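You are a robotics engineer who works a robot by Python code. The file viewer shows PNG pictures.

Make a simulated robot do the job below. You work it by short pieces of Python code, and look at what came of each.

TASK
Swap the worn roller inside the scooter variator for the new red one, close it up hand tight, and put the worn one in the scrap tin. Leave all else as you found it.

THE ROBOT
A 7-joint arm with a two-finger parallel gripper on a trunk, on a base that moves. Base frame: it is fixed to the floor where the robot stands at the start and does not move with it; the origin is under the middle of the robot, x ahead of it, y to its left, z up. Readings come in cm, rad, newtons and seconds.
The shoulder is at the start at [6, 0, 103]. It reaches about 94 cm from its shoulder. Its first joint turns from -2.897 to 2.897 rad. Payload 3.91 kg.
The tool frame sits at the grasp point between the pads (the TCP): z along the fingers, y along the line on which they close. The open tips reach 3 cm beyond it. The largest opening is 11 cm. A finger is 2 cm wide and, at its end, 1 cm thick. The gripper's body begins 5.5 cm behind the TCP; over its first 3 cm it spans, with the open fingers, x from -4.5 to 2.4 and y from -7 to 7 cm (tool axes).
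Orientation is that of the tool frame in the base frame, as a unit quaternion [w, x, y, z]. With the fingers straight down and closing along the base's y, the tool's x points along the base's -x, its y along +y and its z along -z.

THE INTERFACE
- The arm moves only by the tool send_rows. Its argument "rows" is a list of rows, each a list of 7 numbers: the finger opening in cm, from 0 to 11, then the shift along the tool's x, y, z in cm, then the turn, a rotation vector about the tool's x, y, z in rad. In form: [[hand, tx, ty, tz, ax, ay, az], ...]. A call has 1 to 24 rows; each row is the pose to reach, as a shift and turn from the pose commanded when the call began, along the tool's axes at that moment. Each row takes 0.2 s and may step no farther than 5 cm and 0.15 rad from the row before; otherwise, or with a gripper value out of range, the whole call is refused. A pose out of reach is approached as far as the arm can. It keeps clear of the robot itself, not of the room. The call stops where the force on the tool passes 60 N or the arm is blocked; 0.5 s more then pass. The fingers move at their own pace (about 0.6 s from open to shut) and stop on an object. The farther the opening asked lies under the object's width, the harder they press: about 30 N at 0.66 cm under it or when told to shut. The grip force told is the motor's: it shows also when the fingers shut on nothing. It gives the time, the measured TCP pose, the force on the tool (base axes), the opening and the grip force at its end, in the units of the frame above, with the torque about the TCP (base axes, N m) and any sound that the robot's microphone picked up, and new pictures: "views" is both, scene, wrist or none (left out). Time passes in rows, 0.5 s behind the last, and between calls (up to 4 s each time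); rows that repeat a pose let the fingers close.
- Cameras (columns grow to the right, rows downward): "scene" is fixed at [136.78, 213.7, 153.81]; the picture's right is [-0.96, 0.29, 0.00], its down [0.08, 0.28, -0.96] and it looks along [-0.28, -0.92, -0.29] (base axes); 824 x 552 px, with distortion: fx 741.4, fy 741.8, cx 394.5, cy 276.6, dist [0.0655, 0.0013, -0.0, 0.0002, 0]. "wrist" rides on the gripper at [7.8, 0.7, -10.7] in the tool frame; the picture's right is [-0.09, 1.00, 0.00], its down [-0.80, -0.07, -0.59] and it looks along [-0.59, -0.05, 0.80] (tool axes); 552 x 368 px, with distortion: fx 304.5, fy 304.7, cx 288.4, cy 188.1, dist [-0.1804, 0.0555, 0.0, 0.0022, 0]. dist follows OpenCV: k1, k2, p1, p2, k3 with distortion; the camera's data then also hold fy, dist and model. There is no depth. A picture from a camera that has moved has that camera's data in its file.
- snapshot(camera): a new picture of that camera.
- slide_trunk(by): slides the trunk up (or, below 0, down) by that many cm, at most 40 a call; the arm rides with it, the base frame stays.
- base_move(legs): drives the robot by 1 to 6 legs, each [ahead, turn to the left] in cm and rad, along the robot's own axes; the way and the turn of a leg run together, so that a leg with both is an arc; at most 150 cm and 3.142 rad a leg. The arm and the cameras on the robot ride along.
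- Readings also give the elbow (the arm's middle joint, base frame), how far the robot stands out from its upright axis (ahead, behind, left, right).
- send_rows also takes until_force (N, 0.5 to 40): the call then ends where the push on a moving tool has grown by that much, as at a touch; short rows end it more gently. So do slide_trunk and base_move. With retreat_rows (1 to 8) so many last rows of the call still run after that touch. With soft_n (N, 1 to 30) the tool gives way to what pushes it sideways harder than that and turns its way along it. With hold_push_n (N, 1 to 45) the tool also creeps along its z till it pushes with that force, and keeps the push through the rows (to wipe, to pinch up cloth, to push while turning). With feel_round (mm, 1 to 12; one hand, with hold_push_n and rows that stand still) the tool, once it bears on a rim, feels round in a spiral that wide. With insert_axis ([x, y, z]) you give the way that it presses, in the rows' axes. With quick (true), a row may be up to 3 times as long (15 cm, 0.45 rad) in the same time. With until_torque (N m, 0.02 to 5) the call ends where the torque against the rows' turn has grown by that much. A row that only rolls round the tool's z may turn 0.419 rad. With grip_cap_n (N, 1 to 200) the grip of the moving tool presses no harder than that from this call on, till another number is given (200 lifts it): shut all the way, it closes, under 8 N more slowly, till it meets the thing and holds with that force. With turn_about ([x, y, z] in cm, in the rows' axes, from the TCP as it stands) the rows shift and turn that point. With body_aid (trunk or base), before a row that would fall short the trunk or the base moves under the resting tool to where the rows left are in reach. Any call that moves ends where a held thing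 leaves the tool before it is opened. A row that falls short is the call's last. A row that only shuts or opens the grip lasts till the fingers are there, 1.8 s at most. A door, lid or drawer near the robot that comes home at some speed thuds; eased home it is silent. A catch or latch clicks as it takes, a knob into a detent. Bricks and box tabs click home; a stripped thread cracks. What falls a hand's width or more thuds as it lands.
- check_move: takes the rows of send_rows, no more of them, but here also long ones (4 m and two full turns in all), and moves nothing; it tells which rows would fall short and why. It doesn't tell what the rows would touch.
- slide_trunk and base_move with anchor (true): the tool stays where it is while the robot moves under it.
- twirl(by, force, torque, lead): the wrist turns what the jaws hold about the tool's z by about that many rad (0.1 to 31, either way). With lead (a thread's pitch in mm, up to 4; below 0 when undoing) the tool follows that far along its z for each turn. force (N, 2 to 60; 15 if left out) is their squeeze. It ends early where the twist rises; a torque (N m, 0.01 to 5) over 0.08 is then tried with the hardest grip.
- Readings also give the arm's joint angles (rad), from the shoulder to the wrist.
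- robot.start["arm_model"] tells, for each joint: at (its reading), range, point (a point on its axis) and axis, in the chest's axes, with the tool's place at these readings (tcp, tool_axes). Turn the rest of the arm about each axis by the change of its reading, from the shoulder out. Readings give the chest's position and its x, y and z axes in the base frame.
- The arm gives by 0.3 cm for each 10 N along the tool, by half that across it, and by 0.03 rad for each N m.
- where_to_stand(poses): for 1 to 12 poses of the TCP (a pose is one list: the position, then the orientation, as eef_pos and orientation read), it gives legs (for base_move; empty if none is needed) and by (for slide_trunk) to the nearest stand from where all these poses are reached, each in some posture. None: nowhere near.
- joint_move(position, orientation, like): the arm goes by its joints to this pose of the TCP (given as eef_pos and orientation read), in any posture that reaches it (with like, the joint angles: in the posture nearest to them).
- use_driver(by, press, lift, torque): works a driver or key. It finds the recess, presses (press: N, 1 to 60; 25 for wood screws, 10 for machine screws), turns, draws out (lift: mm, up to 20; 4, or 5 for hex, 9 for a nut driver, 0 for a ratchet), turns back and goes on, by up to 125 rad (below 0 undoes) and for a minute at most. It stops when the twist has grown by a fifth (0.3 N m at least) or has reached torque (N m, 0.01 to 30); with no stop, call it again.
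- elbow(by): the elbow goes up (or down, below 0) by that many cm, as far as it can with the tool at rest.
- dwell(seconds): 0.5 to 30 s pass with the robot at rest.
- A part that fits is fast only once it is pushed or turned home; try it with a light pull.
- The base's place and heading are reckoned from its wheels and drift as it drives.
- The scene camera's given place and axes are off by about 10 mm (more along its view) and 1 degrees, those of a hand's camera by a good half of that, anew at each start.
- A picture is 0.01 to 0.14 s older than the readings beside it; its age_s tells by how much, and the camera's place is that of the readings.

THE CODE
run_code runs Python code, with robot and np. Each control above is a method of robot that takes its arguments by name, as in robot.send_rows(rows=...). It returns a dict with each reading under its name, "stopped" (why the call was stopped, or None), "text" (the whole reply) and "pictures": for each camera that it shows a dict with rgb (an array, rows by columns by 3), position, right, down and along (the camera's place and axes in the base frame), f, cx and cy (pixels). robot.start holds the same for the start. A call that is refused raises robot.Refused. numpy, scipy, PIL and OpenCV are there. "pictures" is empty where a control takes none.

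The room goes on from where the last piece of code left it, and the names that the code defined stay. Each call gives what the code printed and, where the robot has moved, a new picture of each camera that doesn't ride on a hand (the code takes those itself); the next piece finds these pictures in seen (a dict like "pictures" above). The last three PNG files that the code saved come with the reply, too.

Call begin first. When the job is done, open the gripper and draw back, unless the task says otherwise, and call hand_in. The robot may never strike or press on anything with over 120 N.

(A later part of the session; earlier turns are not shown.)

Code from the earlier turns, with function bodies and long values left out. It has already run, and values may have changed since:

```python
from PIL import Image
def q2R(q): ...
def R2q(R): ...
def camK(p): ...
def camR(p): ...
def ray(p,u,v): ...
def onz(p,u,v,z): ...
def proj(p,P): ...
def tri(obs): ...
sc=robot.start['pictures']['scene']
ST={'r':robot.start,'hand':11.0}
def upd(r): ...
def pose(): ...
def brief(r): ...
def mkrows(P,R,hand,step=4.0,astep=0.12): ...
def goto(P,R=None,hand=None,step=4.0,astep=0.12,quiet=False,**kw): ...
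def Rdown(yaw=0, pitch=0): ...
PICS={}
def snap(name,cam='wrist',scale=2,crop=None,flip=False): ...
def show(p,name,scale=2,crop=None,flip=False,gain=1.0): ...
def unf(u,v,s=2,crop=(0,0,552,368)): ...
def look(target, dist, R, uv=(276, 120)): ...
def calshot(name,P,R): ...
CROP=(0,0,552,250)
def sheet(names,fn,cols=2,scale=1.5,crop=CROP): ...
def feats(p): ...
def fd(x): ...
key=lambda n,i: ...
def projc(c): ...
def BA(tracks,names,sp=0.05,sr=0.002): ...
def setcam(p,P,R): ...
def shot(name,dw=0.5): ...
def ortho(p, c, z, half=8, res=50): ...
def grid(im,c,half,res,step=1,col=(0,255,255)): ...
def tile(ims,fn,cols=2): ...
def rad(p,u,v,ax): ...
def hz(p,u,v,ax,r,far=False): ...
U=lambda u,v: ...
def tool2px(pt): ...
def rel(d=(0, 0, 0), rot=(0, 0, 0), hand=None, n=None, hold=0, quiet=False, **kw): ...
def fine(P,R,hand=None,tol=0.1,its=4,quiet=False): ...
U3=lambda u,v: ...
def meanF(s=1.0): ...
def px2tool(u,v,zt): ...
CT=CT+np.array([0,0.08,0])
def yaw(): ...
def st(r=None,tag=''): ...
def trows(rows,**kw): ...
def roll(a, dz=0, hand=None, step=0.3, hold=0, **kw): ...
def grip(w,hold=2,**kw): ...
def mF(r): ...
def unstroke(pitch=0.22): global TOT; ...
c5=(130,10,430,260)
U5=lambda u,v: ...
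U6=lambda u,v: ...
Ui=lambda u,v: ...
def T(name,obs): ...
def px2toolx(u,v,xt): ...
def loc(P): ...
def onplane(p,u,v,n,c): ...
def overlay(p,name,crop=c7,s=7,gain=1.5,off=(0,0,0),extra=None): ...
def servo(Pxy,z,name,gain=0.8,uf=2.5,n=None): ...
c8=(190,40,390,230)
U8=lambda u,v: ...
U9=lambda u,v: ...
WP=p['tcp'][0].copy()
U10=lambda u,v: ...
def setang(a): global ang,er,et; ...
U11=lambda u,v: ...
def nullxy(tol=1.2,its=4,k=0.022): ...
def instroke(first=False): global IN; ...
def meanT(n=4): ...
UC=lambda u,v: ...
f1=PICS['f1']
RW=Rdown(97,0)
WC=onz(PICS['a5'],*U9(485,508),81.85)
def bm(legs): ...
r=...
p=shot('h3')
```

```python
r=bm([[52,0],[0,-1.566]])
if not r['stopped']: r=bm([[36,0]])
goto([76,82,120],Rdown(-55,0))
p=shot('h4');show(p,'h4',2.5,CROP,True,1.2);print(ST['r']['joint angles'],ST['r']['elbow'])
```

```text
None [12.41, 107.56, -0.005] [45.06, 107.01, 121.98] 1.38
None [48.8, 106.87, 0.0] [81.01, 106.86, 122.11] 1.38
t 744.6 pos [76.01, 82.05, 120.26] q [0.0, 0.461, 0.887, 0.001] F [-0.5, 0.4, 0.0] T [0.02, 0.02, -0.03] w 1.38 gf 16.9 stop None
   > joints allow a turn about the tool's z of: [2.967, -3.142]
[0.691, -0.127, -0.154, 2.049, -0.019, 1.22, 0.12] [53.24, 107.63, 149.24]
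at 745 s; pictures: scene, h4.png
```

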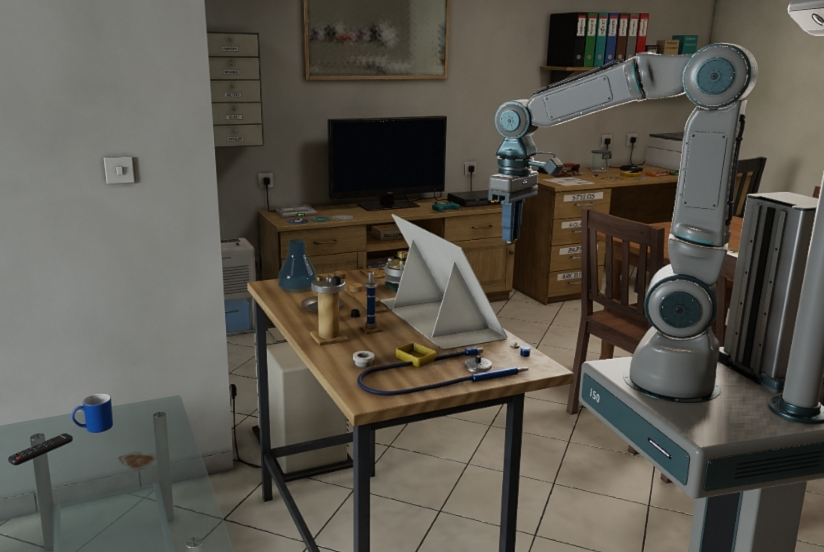

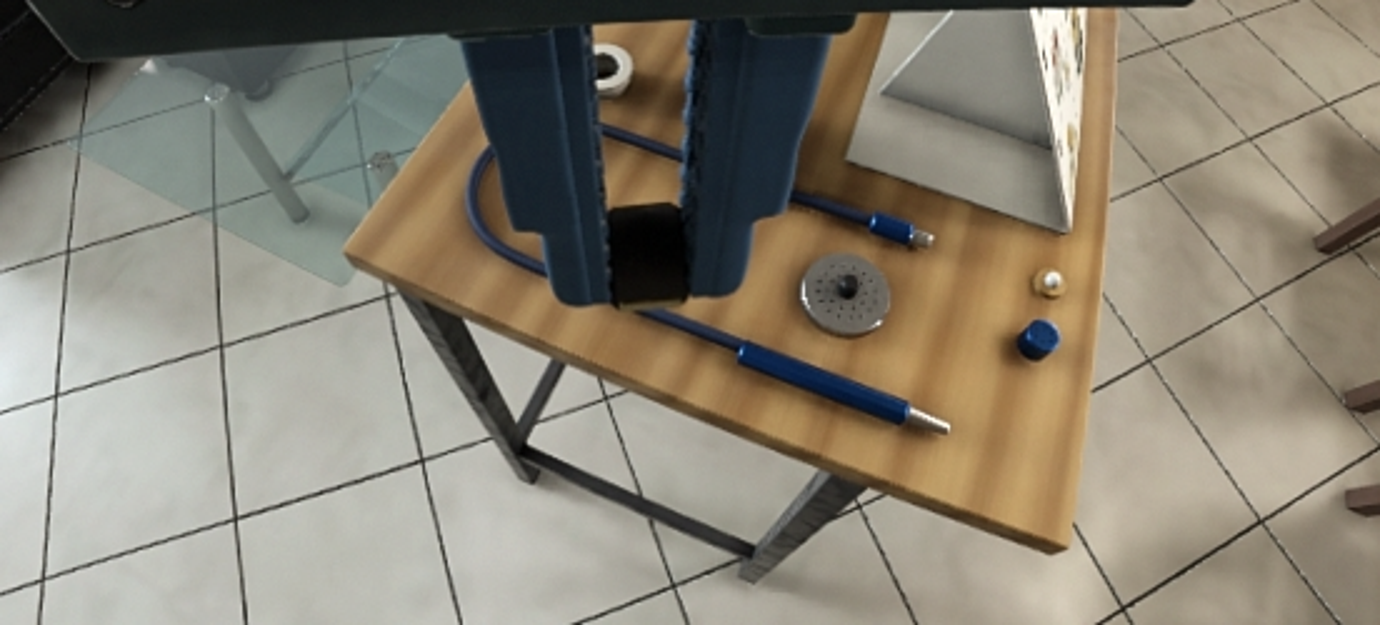

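```python
h4=PICS['h4']
print(onz(h4,*UC(1070,547),80.4),onz(h4,*UC(345,250),80.4),onz(h4,*UC(1068,232),80.5),onz(h4,*UC(846,160),80.5))
print(onz(h4,*UC(846,292),81.2),onz(f1,*UC(466,476),81.2))
R=Rdown(-60,-8);P=look([82.8,52.8,82],30,R,(283,75));print(P,P+R@CT,P+R@[0,0,-20.5])
```

```text
[51.703 69.756 80.4  ] [106.768  76.556  80.4  ] [58.014 46.054 80.5  ] [76.9   48.886 80.5  ]
[72.269 60.498 81.2  ] [69.98  60.923 81.2  ]
[ 84.46   51.759 100.033] [ 81.983  57.016 111.691] [ 85.887  49.288 120.333]
at 745 s; pictures: none, as the robot has not moved
```

```python
R=Rdown(-60,0)
goto([86,68,108],R,quiet=True);goto([89,50,101],R)
p=shot('h5');show(p,'h5',3,(80,0,480,250),True,1.5);print(ST['r']['joint angles'],ST['r']['elbow'])
```

```text
t 749.1 pos [89.24, 50.19, 100.83] q [0.002, 0.499, 0.867, 0.0] F [0.2, 1.1, 0.0] T [0.0, 0.02, -0.01] w 1.38 gf 16.6 stop None
   > joints allow a turn about the tool's z of: [3.316, -3.316]
[0.951, 0.946, -0.148, 0.993, 0.131, 1.208, -0.042] [73.23, 80.13, 130.23]
at 750 s; pictures: scene, h5.png
```

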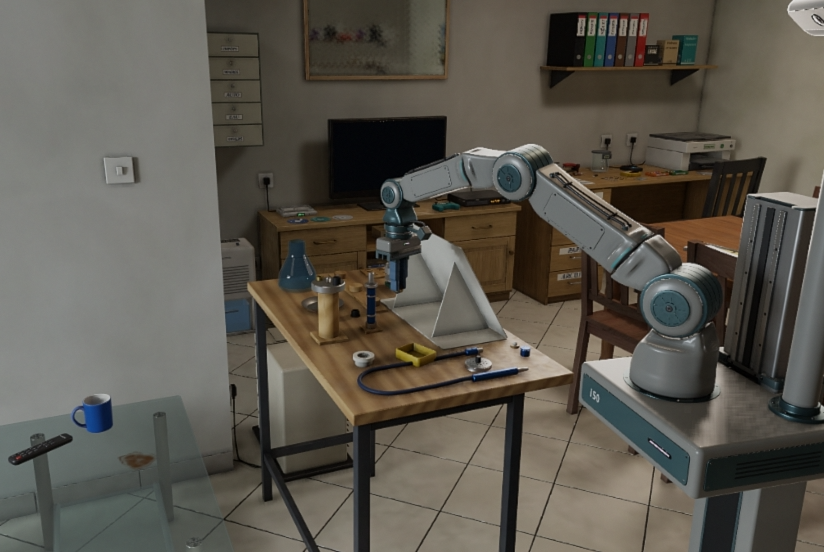

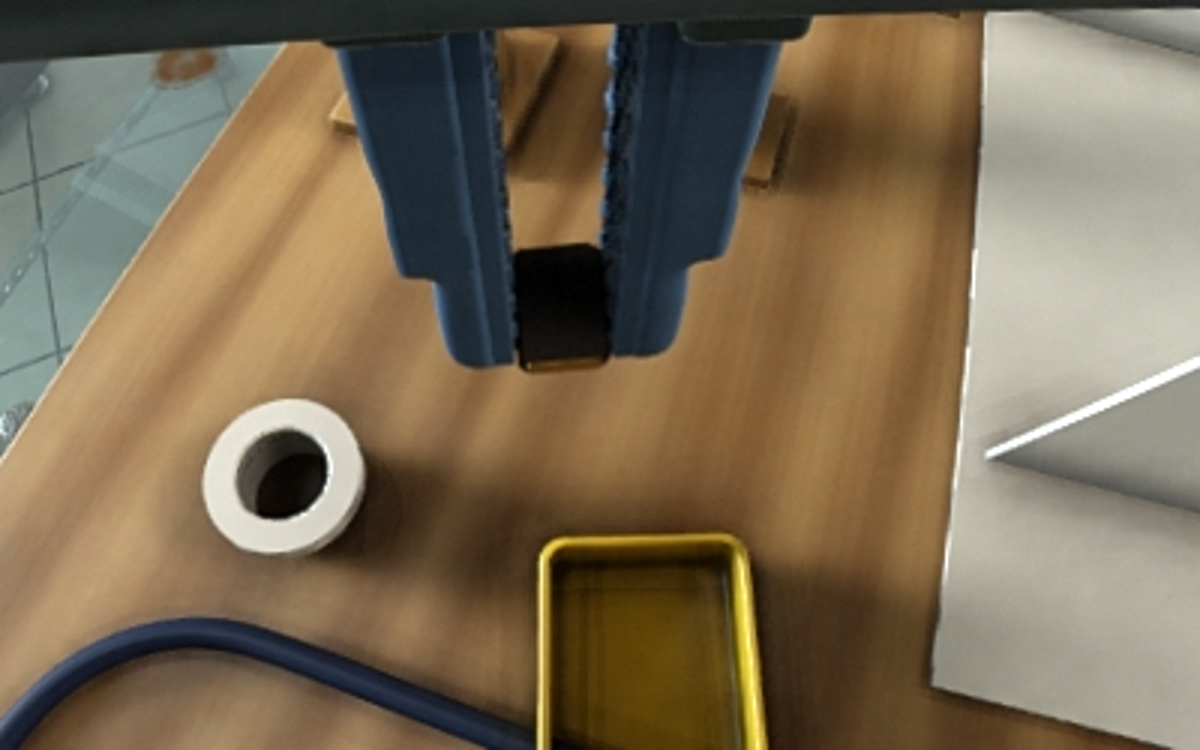

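```python
goto([86,64,101],Rdown(-40,0),quiet=True);goto([77,64,95],Rdown(-5,15))
p=shot('h6');show(p,'h6',5,(60,20,300,200),True,1.8)
```

```text
t 753.1 pos [76.7, 64.22, 94.81] q [0.133, 0.045, 0.99, -0.005] F [0.3, 0.8, 0.3] T [-0.02, 0.01, 0.01] w 1.38 gf 16.9 stop None
   > joints allow a turn about the tool's z of: [5.061, -2.793]
at 754 s; pictures: scene, h6.png
```

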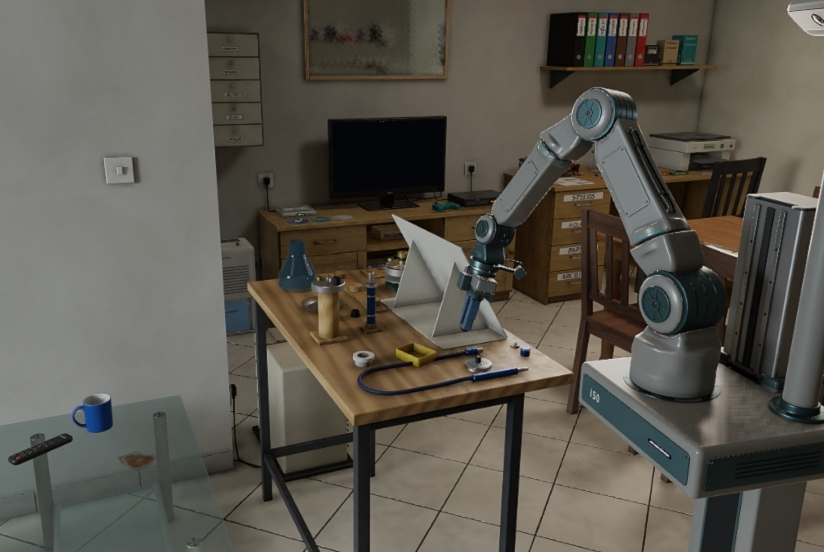

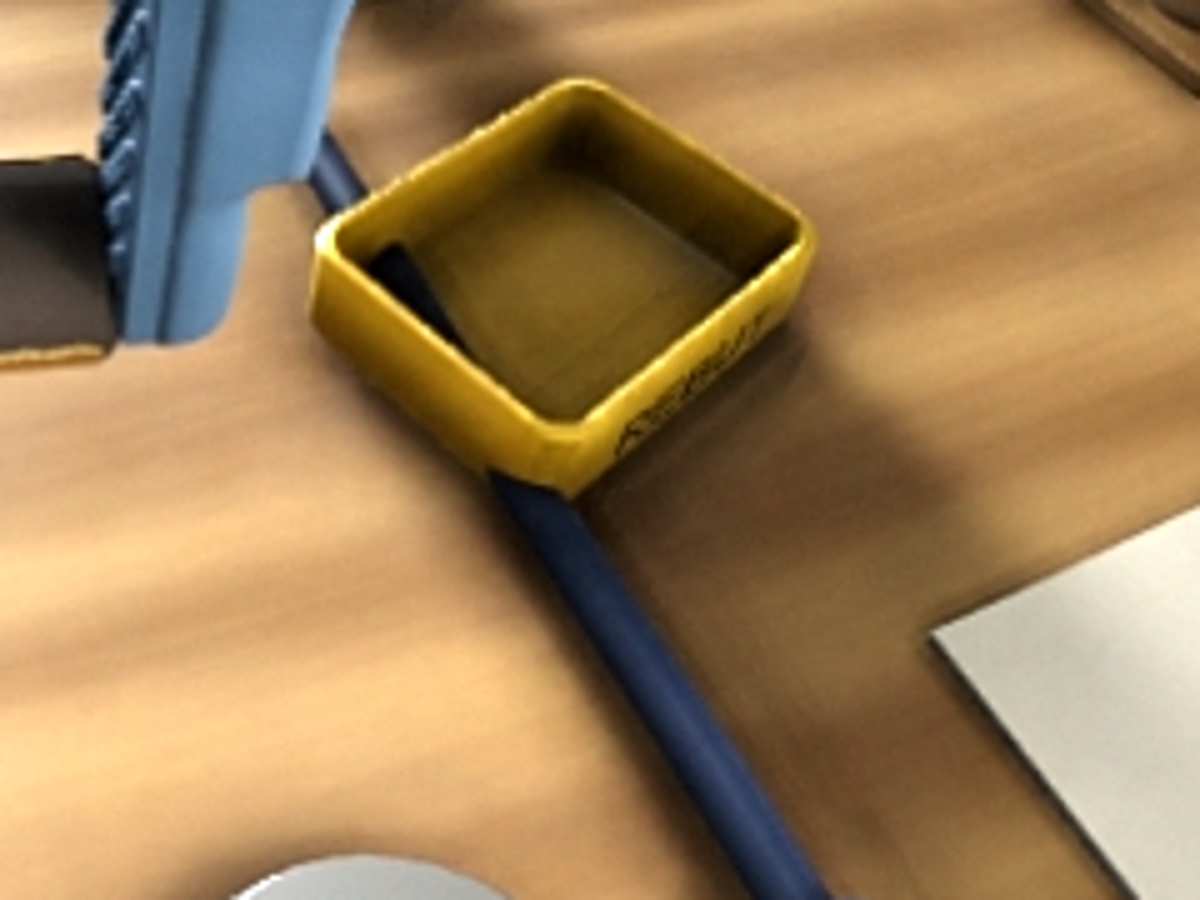

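```python
h5,h6=PICS['h5'],PICS['h6'];U12=lambda u,v:unf(u,v,5,(60,20,300,200))
A_,e=tri([(h5,*U3(548,546)),(h6,*U12(578,84))]);print(A_,e)
B_,e=tri([(h5,*U3(738,543)),(h6,*U12(806,228))]);print(B_,e)
zr=(A_[2]+B_[2])/2
C_=onz(h6,*U12(562,428),zr);D_=onz(h6,*U12(325,240),zr);print(C_,D_)
TC=(A_+B_+C_+D_)/4;u=(A_+B_-C_-D_);u/=np.linalg.norm(u);ty=np.degrees(np.arctan2(u[1],u[0]));print(TC,ty)
TP=TC+0.8*u
RT=Rdown(ty,0)
goto([85,62,97],Rdown(-40,0),quiet=True);goto([TP[0],TP[1],93],RT,step=2.5,quiet=True)
r,F=servo(TP,88.3,'h7',uf=3,n=10)
show(PICS['h7'],'h7',4,c5,True,1.6);print(ST['r']['elbow'])
```

```text
[89.819 50.261 82.345] [array([ 0.1, -0.1]), array([-0.1, -0. ])]
[84.44  47.737 82.612] [array([ 0.2, -0.1]), array([-0.2, -0. ])]
[81.054 54.603 82.478] [86.225 57.288 82.478]
[85.385 52.472 82.478] -63.32141619124738
h7 [-52.24  23.36  88.16] [85.87 51.67 88.16] yaw -63.5 [-0.03  0.09 -0.14] None
[73.55, 78.81, 127.58]
at 760 s; pictures: scene, h7.png
```

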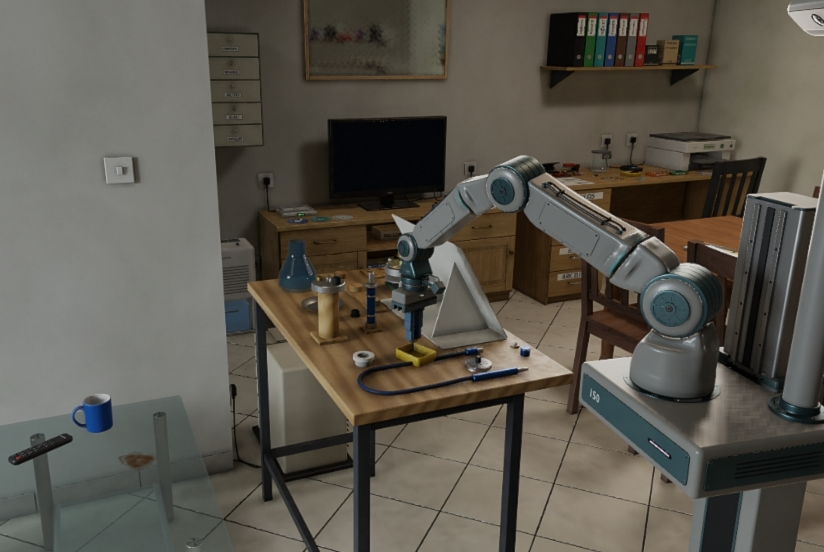

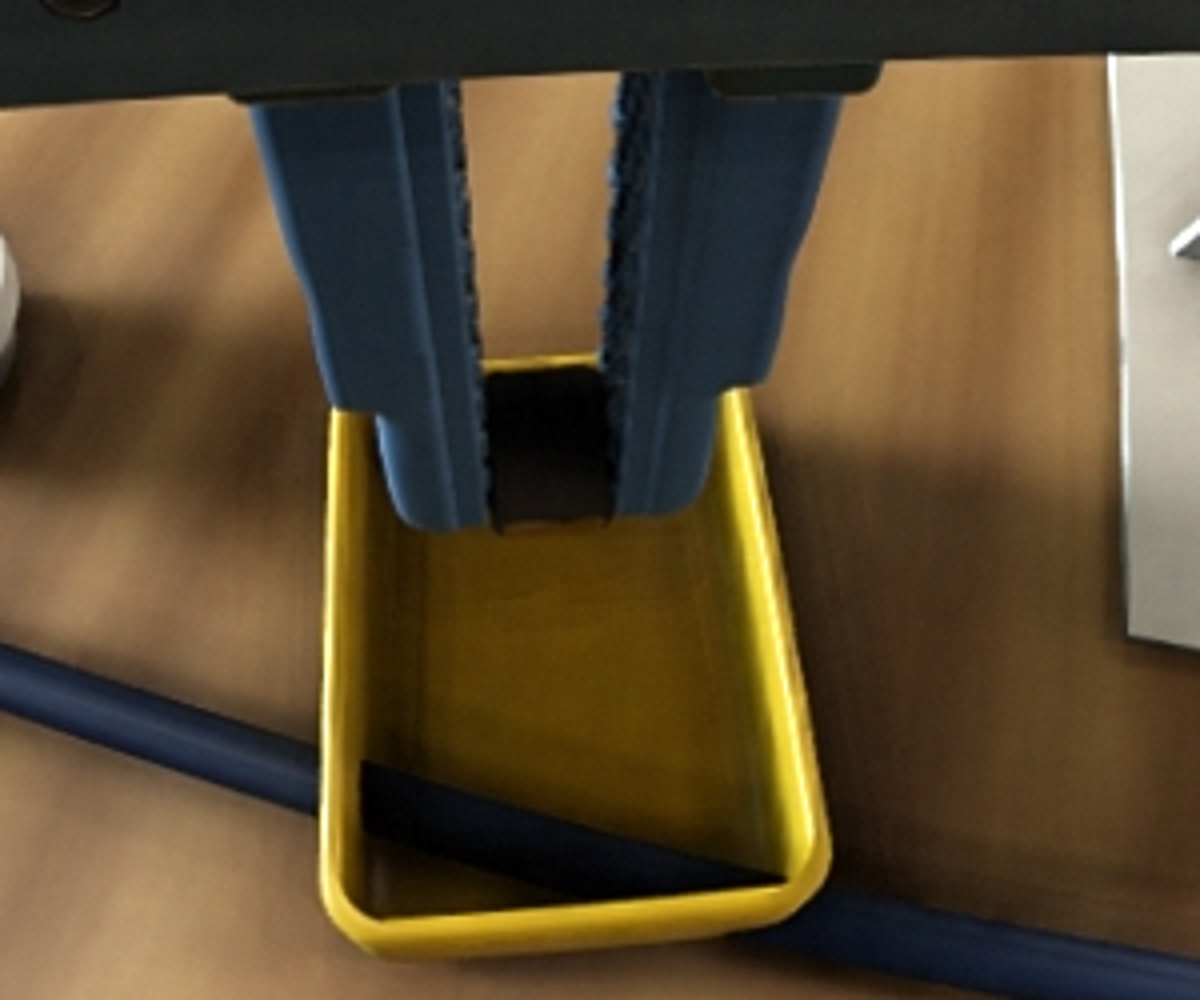

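```python
r,F=servo(TP,86.0,'h8',uf=3.5,n=10,gain=0.5)
if not r['stopped']:
    r=rel([0,0,-2.3],n=20,until_force=3.5,quiet=True)
print(meanF(0.6));st();p=shot('h8',0);show(p,'h8',4,c5,True,1.6)
```

```text
h8 [-52.27  23.3   86.15] [85.8  51.7  86.15] yaw -63.5 [ 0.25  0.24 -0.19] None
[0.04 0.14 0.84]
 pos [85.7, 51.6, 84.46] yaw -63.5 F [0.4, -0.4, 0.6] T [0.03, -0.01, -0.02] w 1.38 gf 16.9
at 768 s; pictures: scene, h8.png
```

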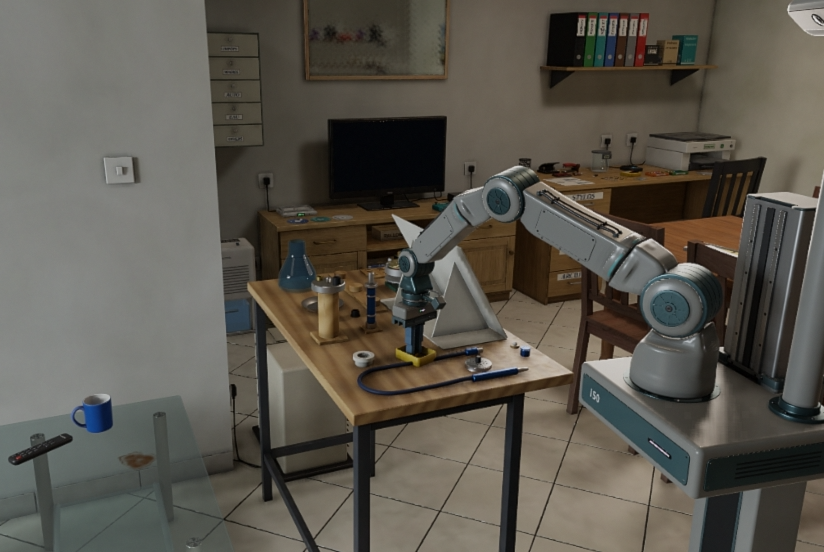

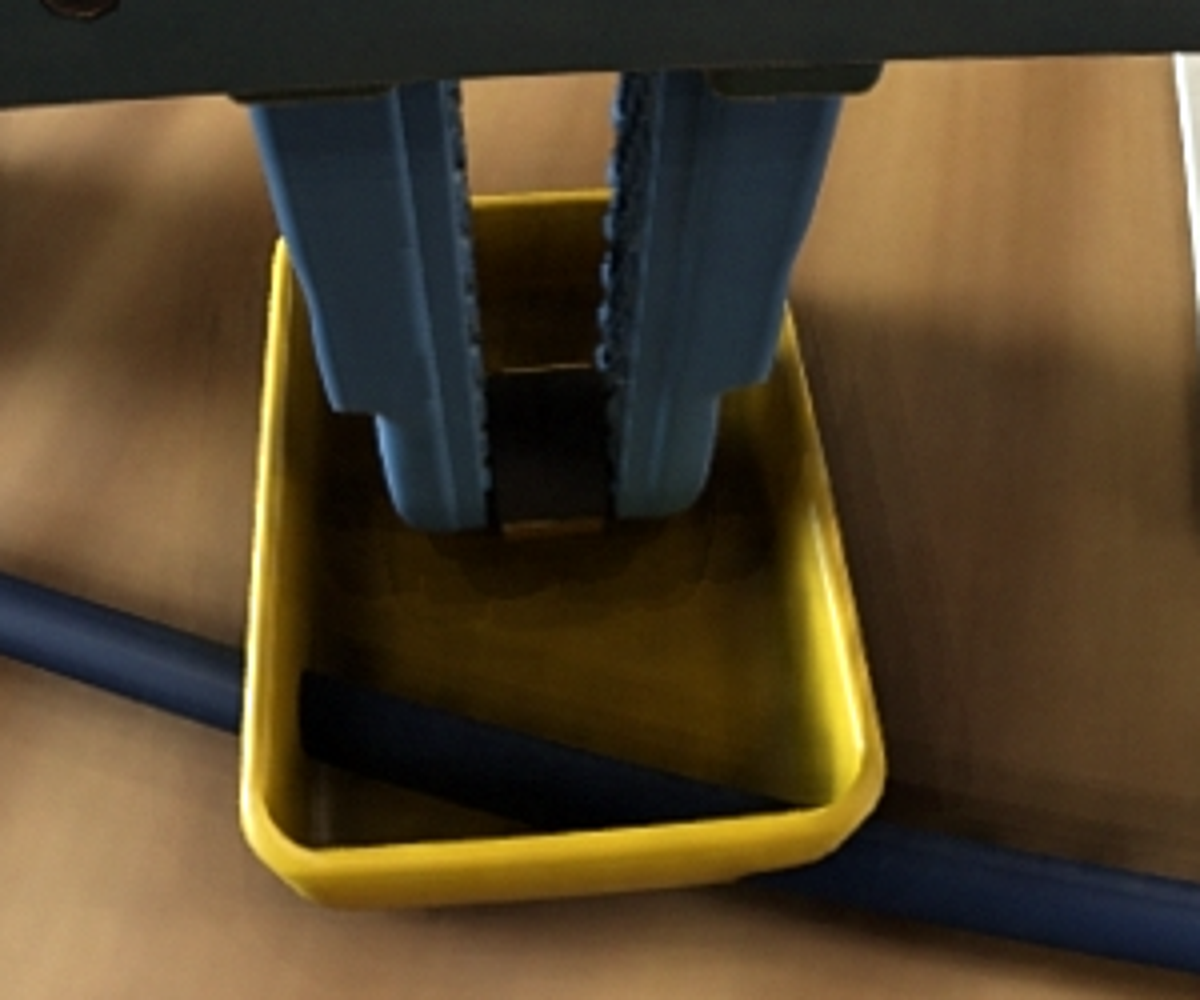

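```python
grip(2.4,3);st();r=rel([0,0,4],n=10,until_force=4,quiet=True);st();rel([0,0,4],quiet=True)
grip(11,3);p=shot('h9',2.0);show(p,'h9',4,c5,True,1.6)
goto([86,62,108],RT,quiet=True);goto([80,85,122],Rdown(-60,0))
R=Rdown(-90,20);goto([80,85,124],R,quiet=True);p=shot('h10');show(p,'h10',2.5,CROP,True,1.3)
```

```text
pos [85.69, 51.78, 84.37] yaw -63.4 F [-0.4, 0.2, 0.4] T [-0.01, 0.0, 0.02] w 2.41 gf 0.0  
 pos [85.79, 51.66, 88.33] yaw -63.4 F [-0.3, -0.4, -0.3] T [0.01, 0.01, 0.03] w 2.41 gf 0.0  
t 779.0 pos [80.18, 85.19, 121.95] q [0.001, 0.498, 0.867, -0.001] F [-1.1, 0.1, -1.5] T [0.01, -0.01, -0.03] w 10.97 gf 0.0 stop None
   > joints allow a turn about the tool's z of: [2.618, -3.316]
at 781 s; pictures: scene, h9.png, h10.png
```

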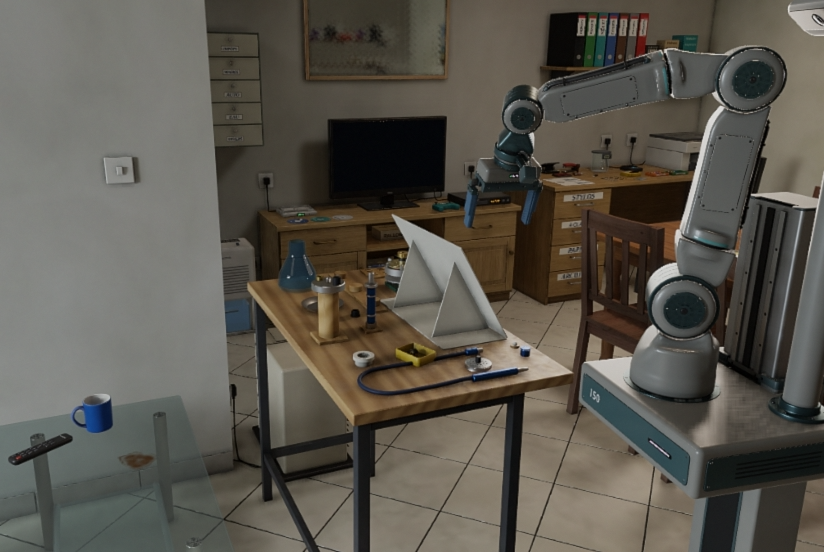

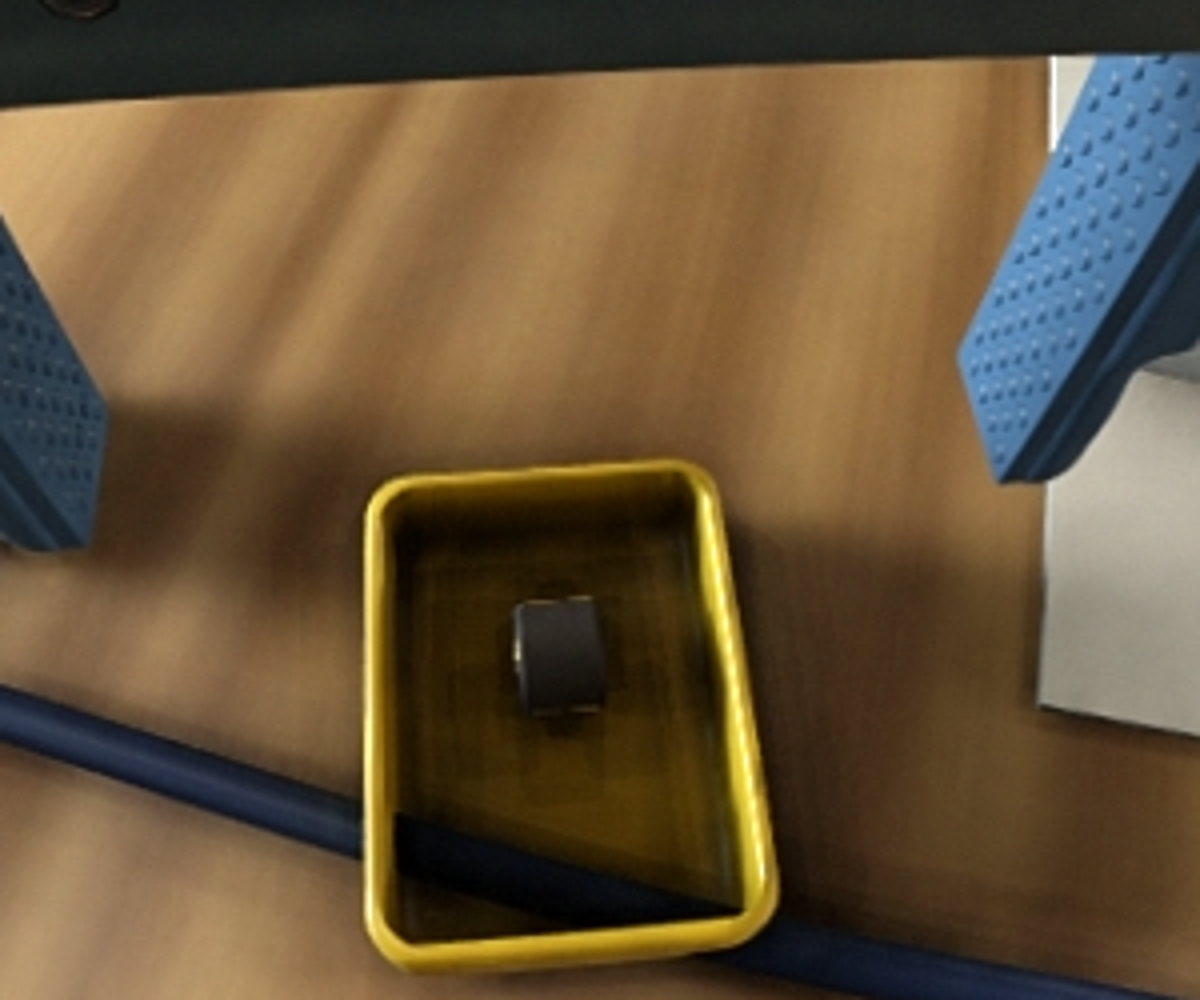

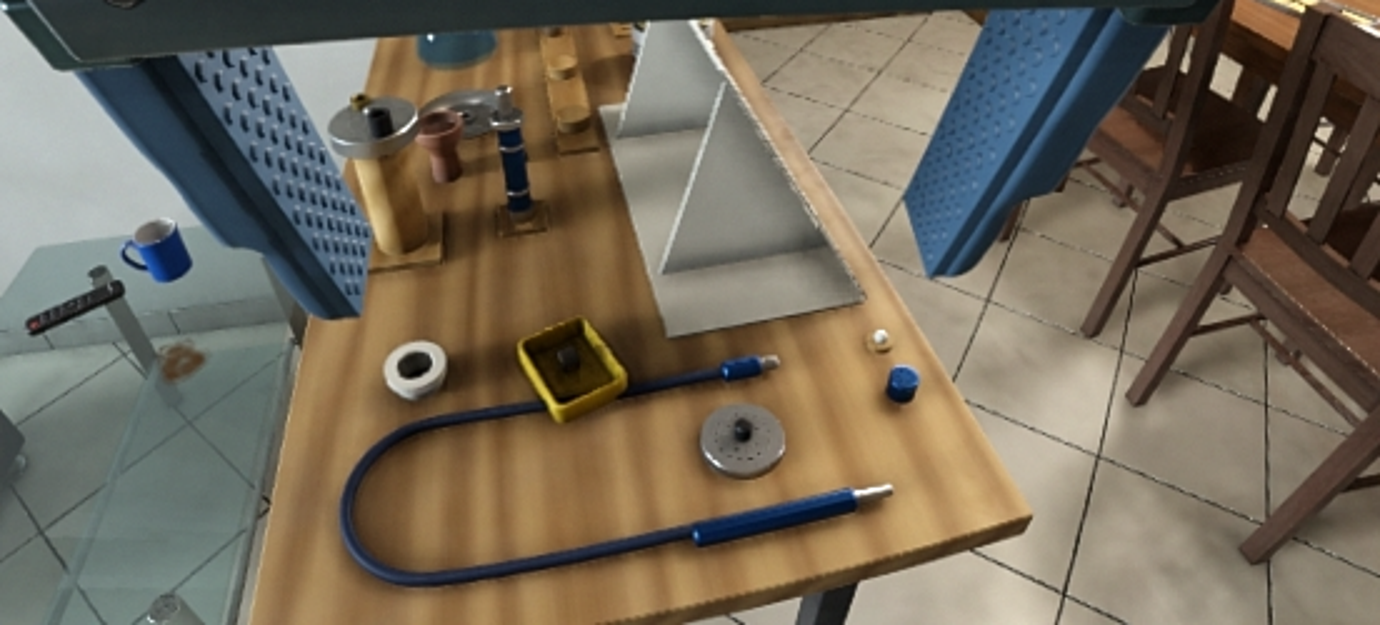

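```python
goto([80,100,122],Rdown(-30,0),quiet=True);upd(robot.dwell(seconds=2));st()
e=robot.snapshot(camera='scene')['pictures']['scene']
tile([np.array(Image.fromarray(q['rgb']).crop((240,200,580,430)).resize((1020,690),Image.LANCZOS)) for q in (sc,e)],'r.png',1)
```

```text
pos [80.14, 99.95, 121.74] yaw -30.0 F [-0.6, -0.8, 0.1] T [0.0, 0.03, 0.01] w 10.97 gf 0.1
at 786 s; pictures: scene, r.png
```

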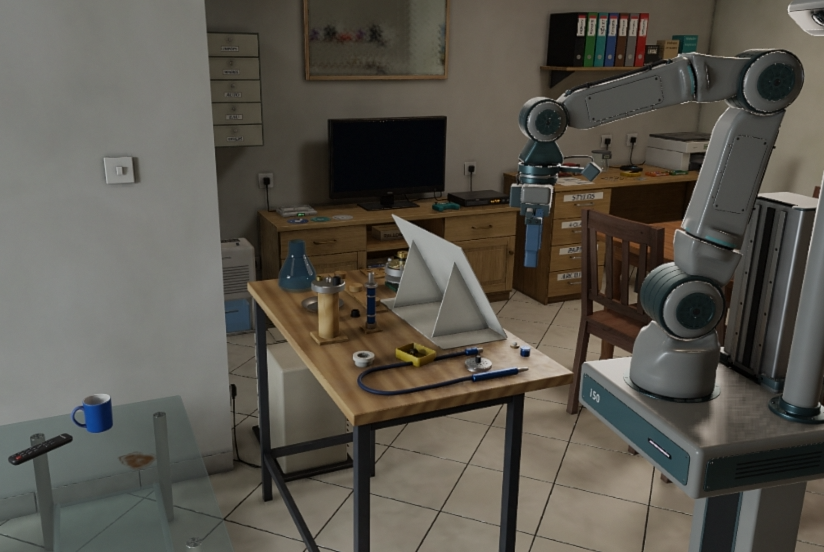

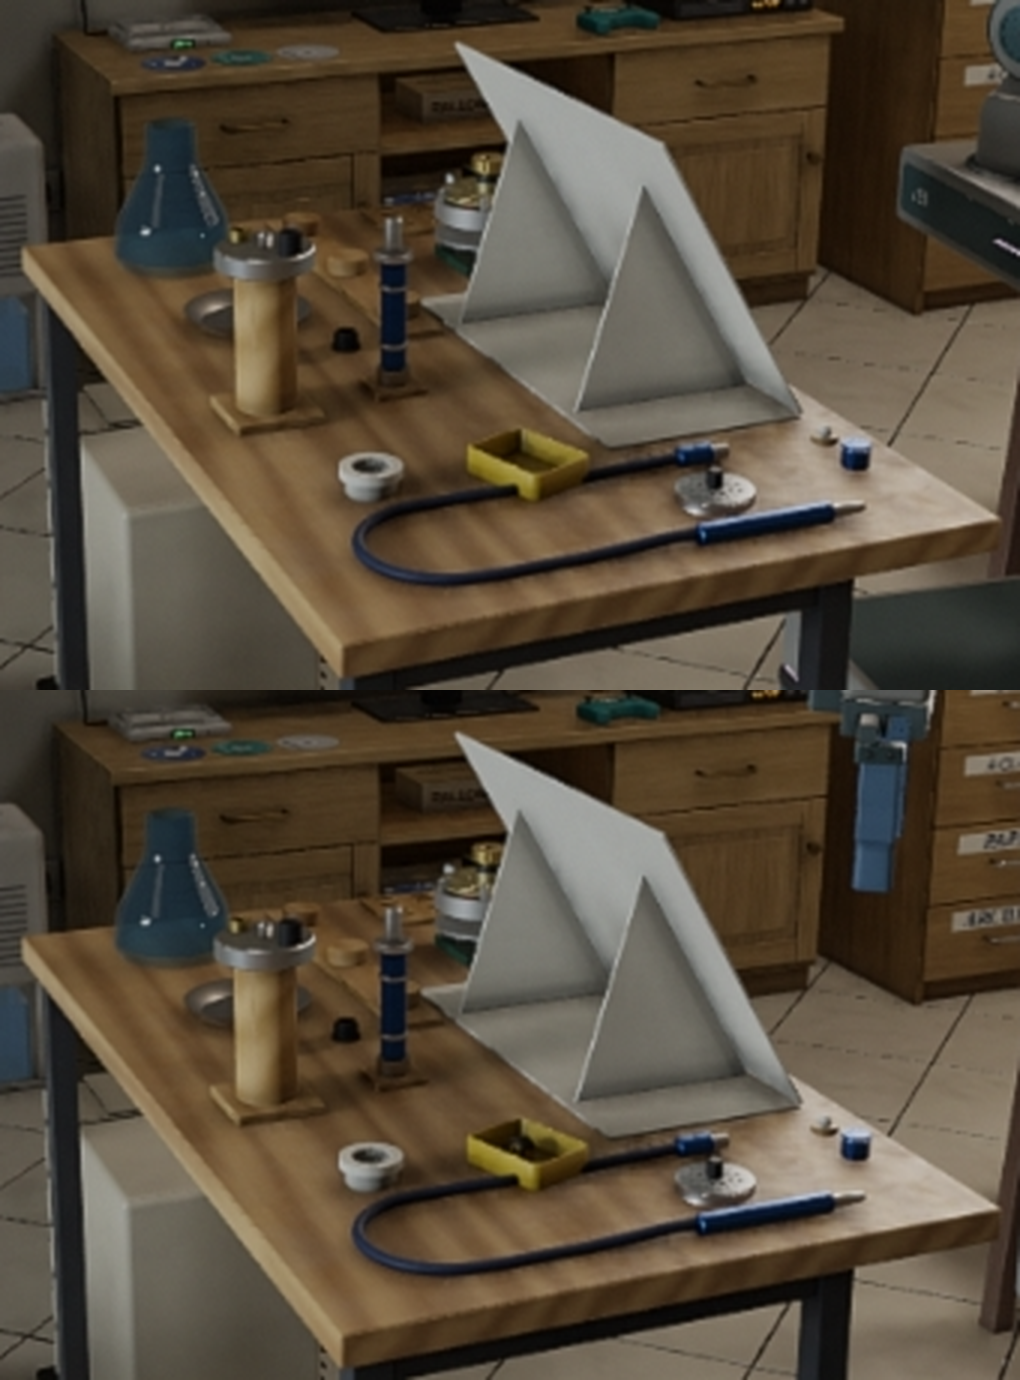

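Request:
hand_in()

```text
Handed in.
```

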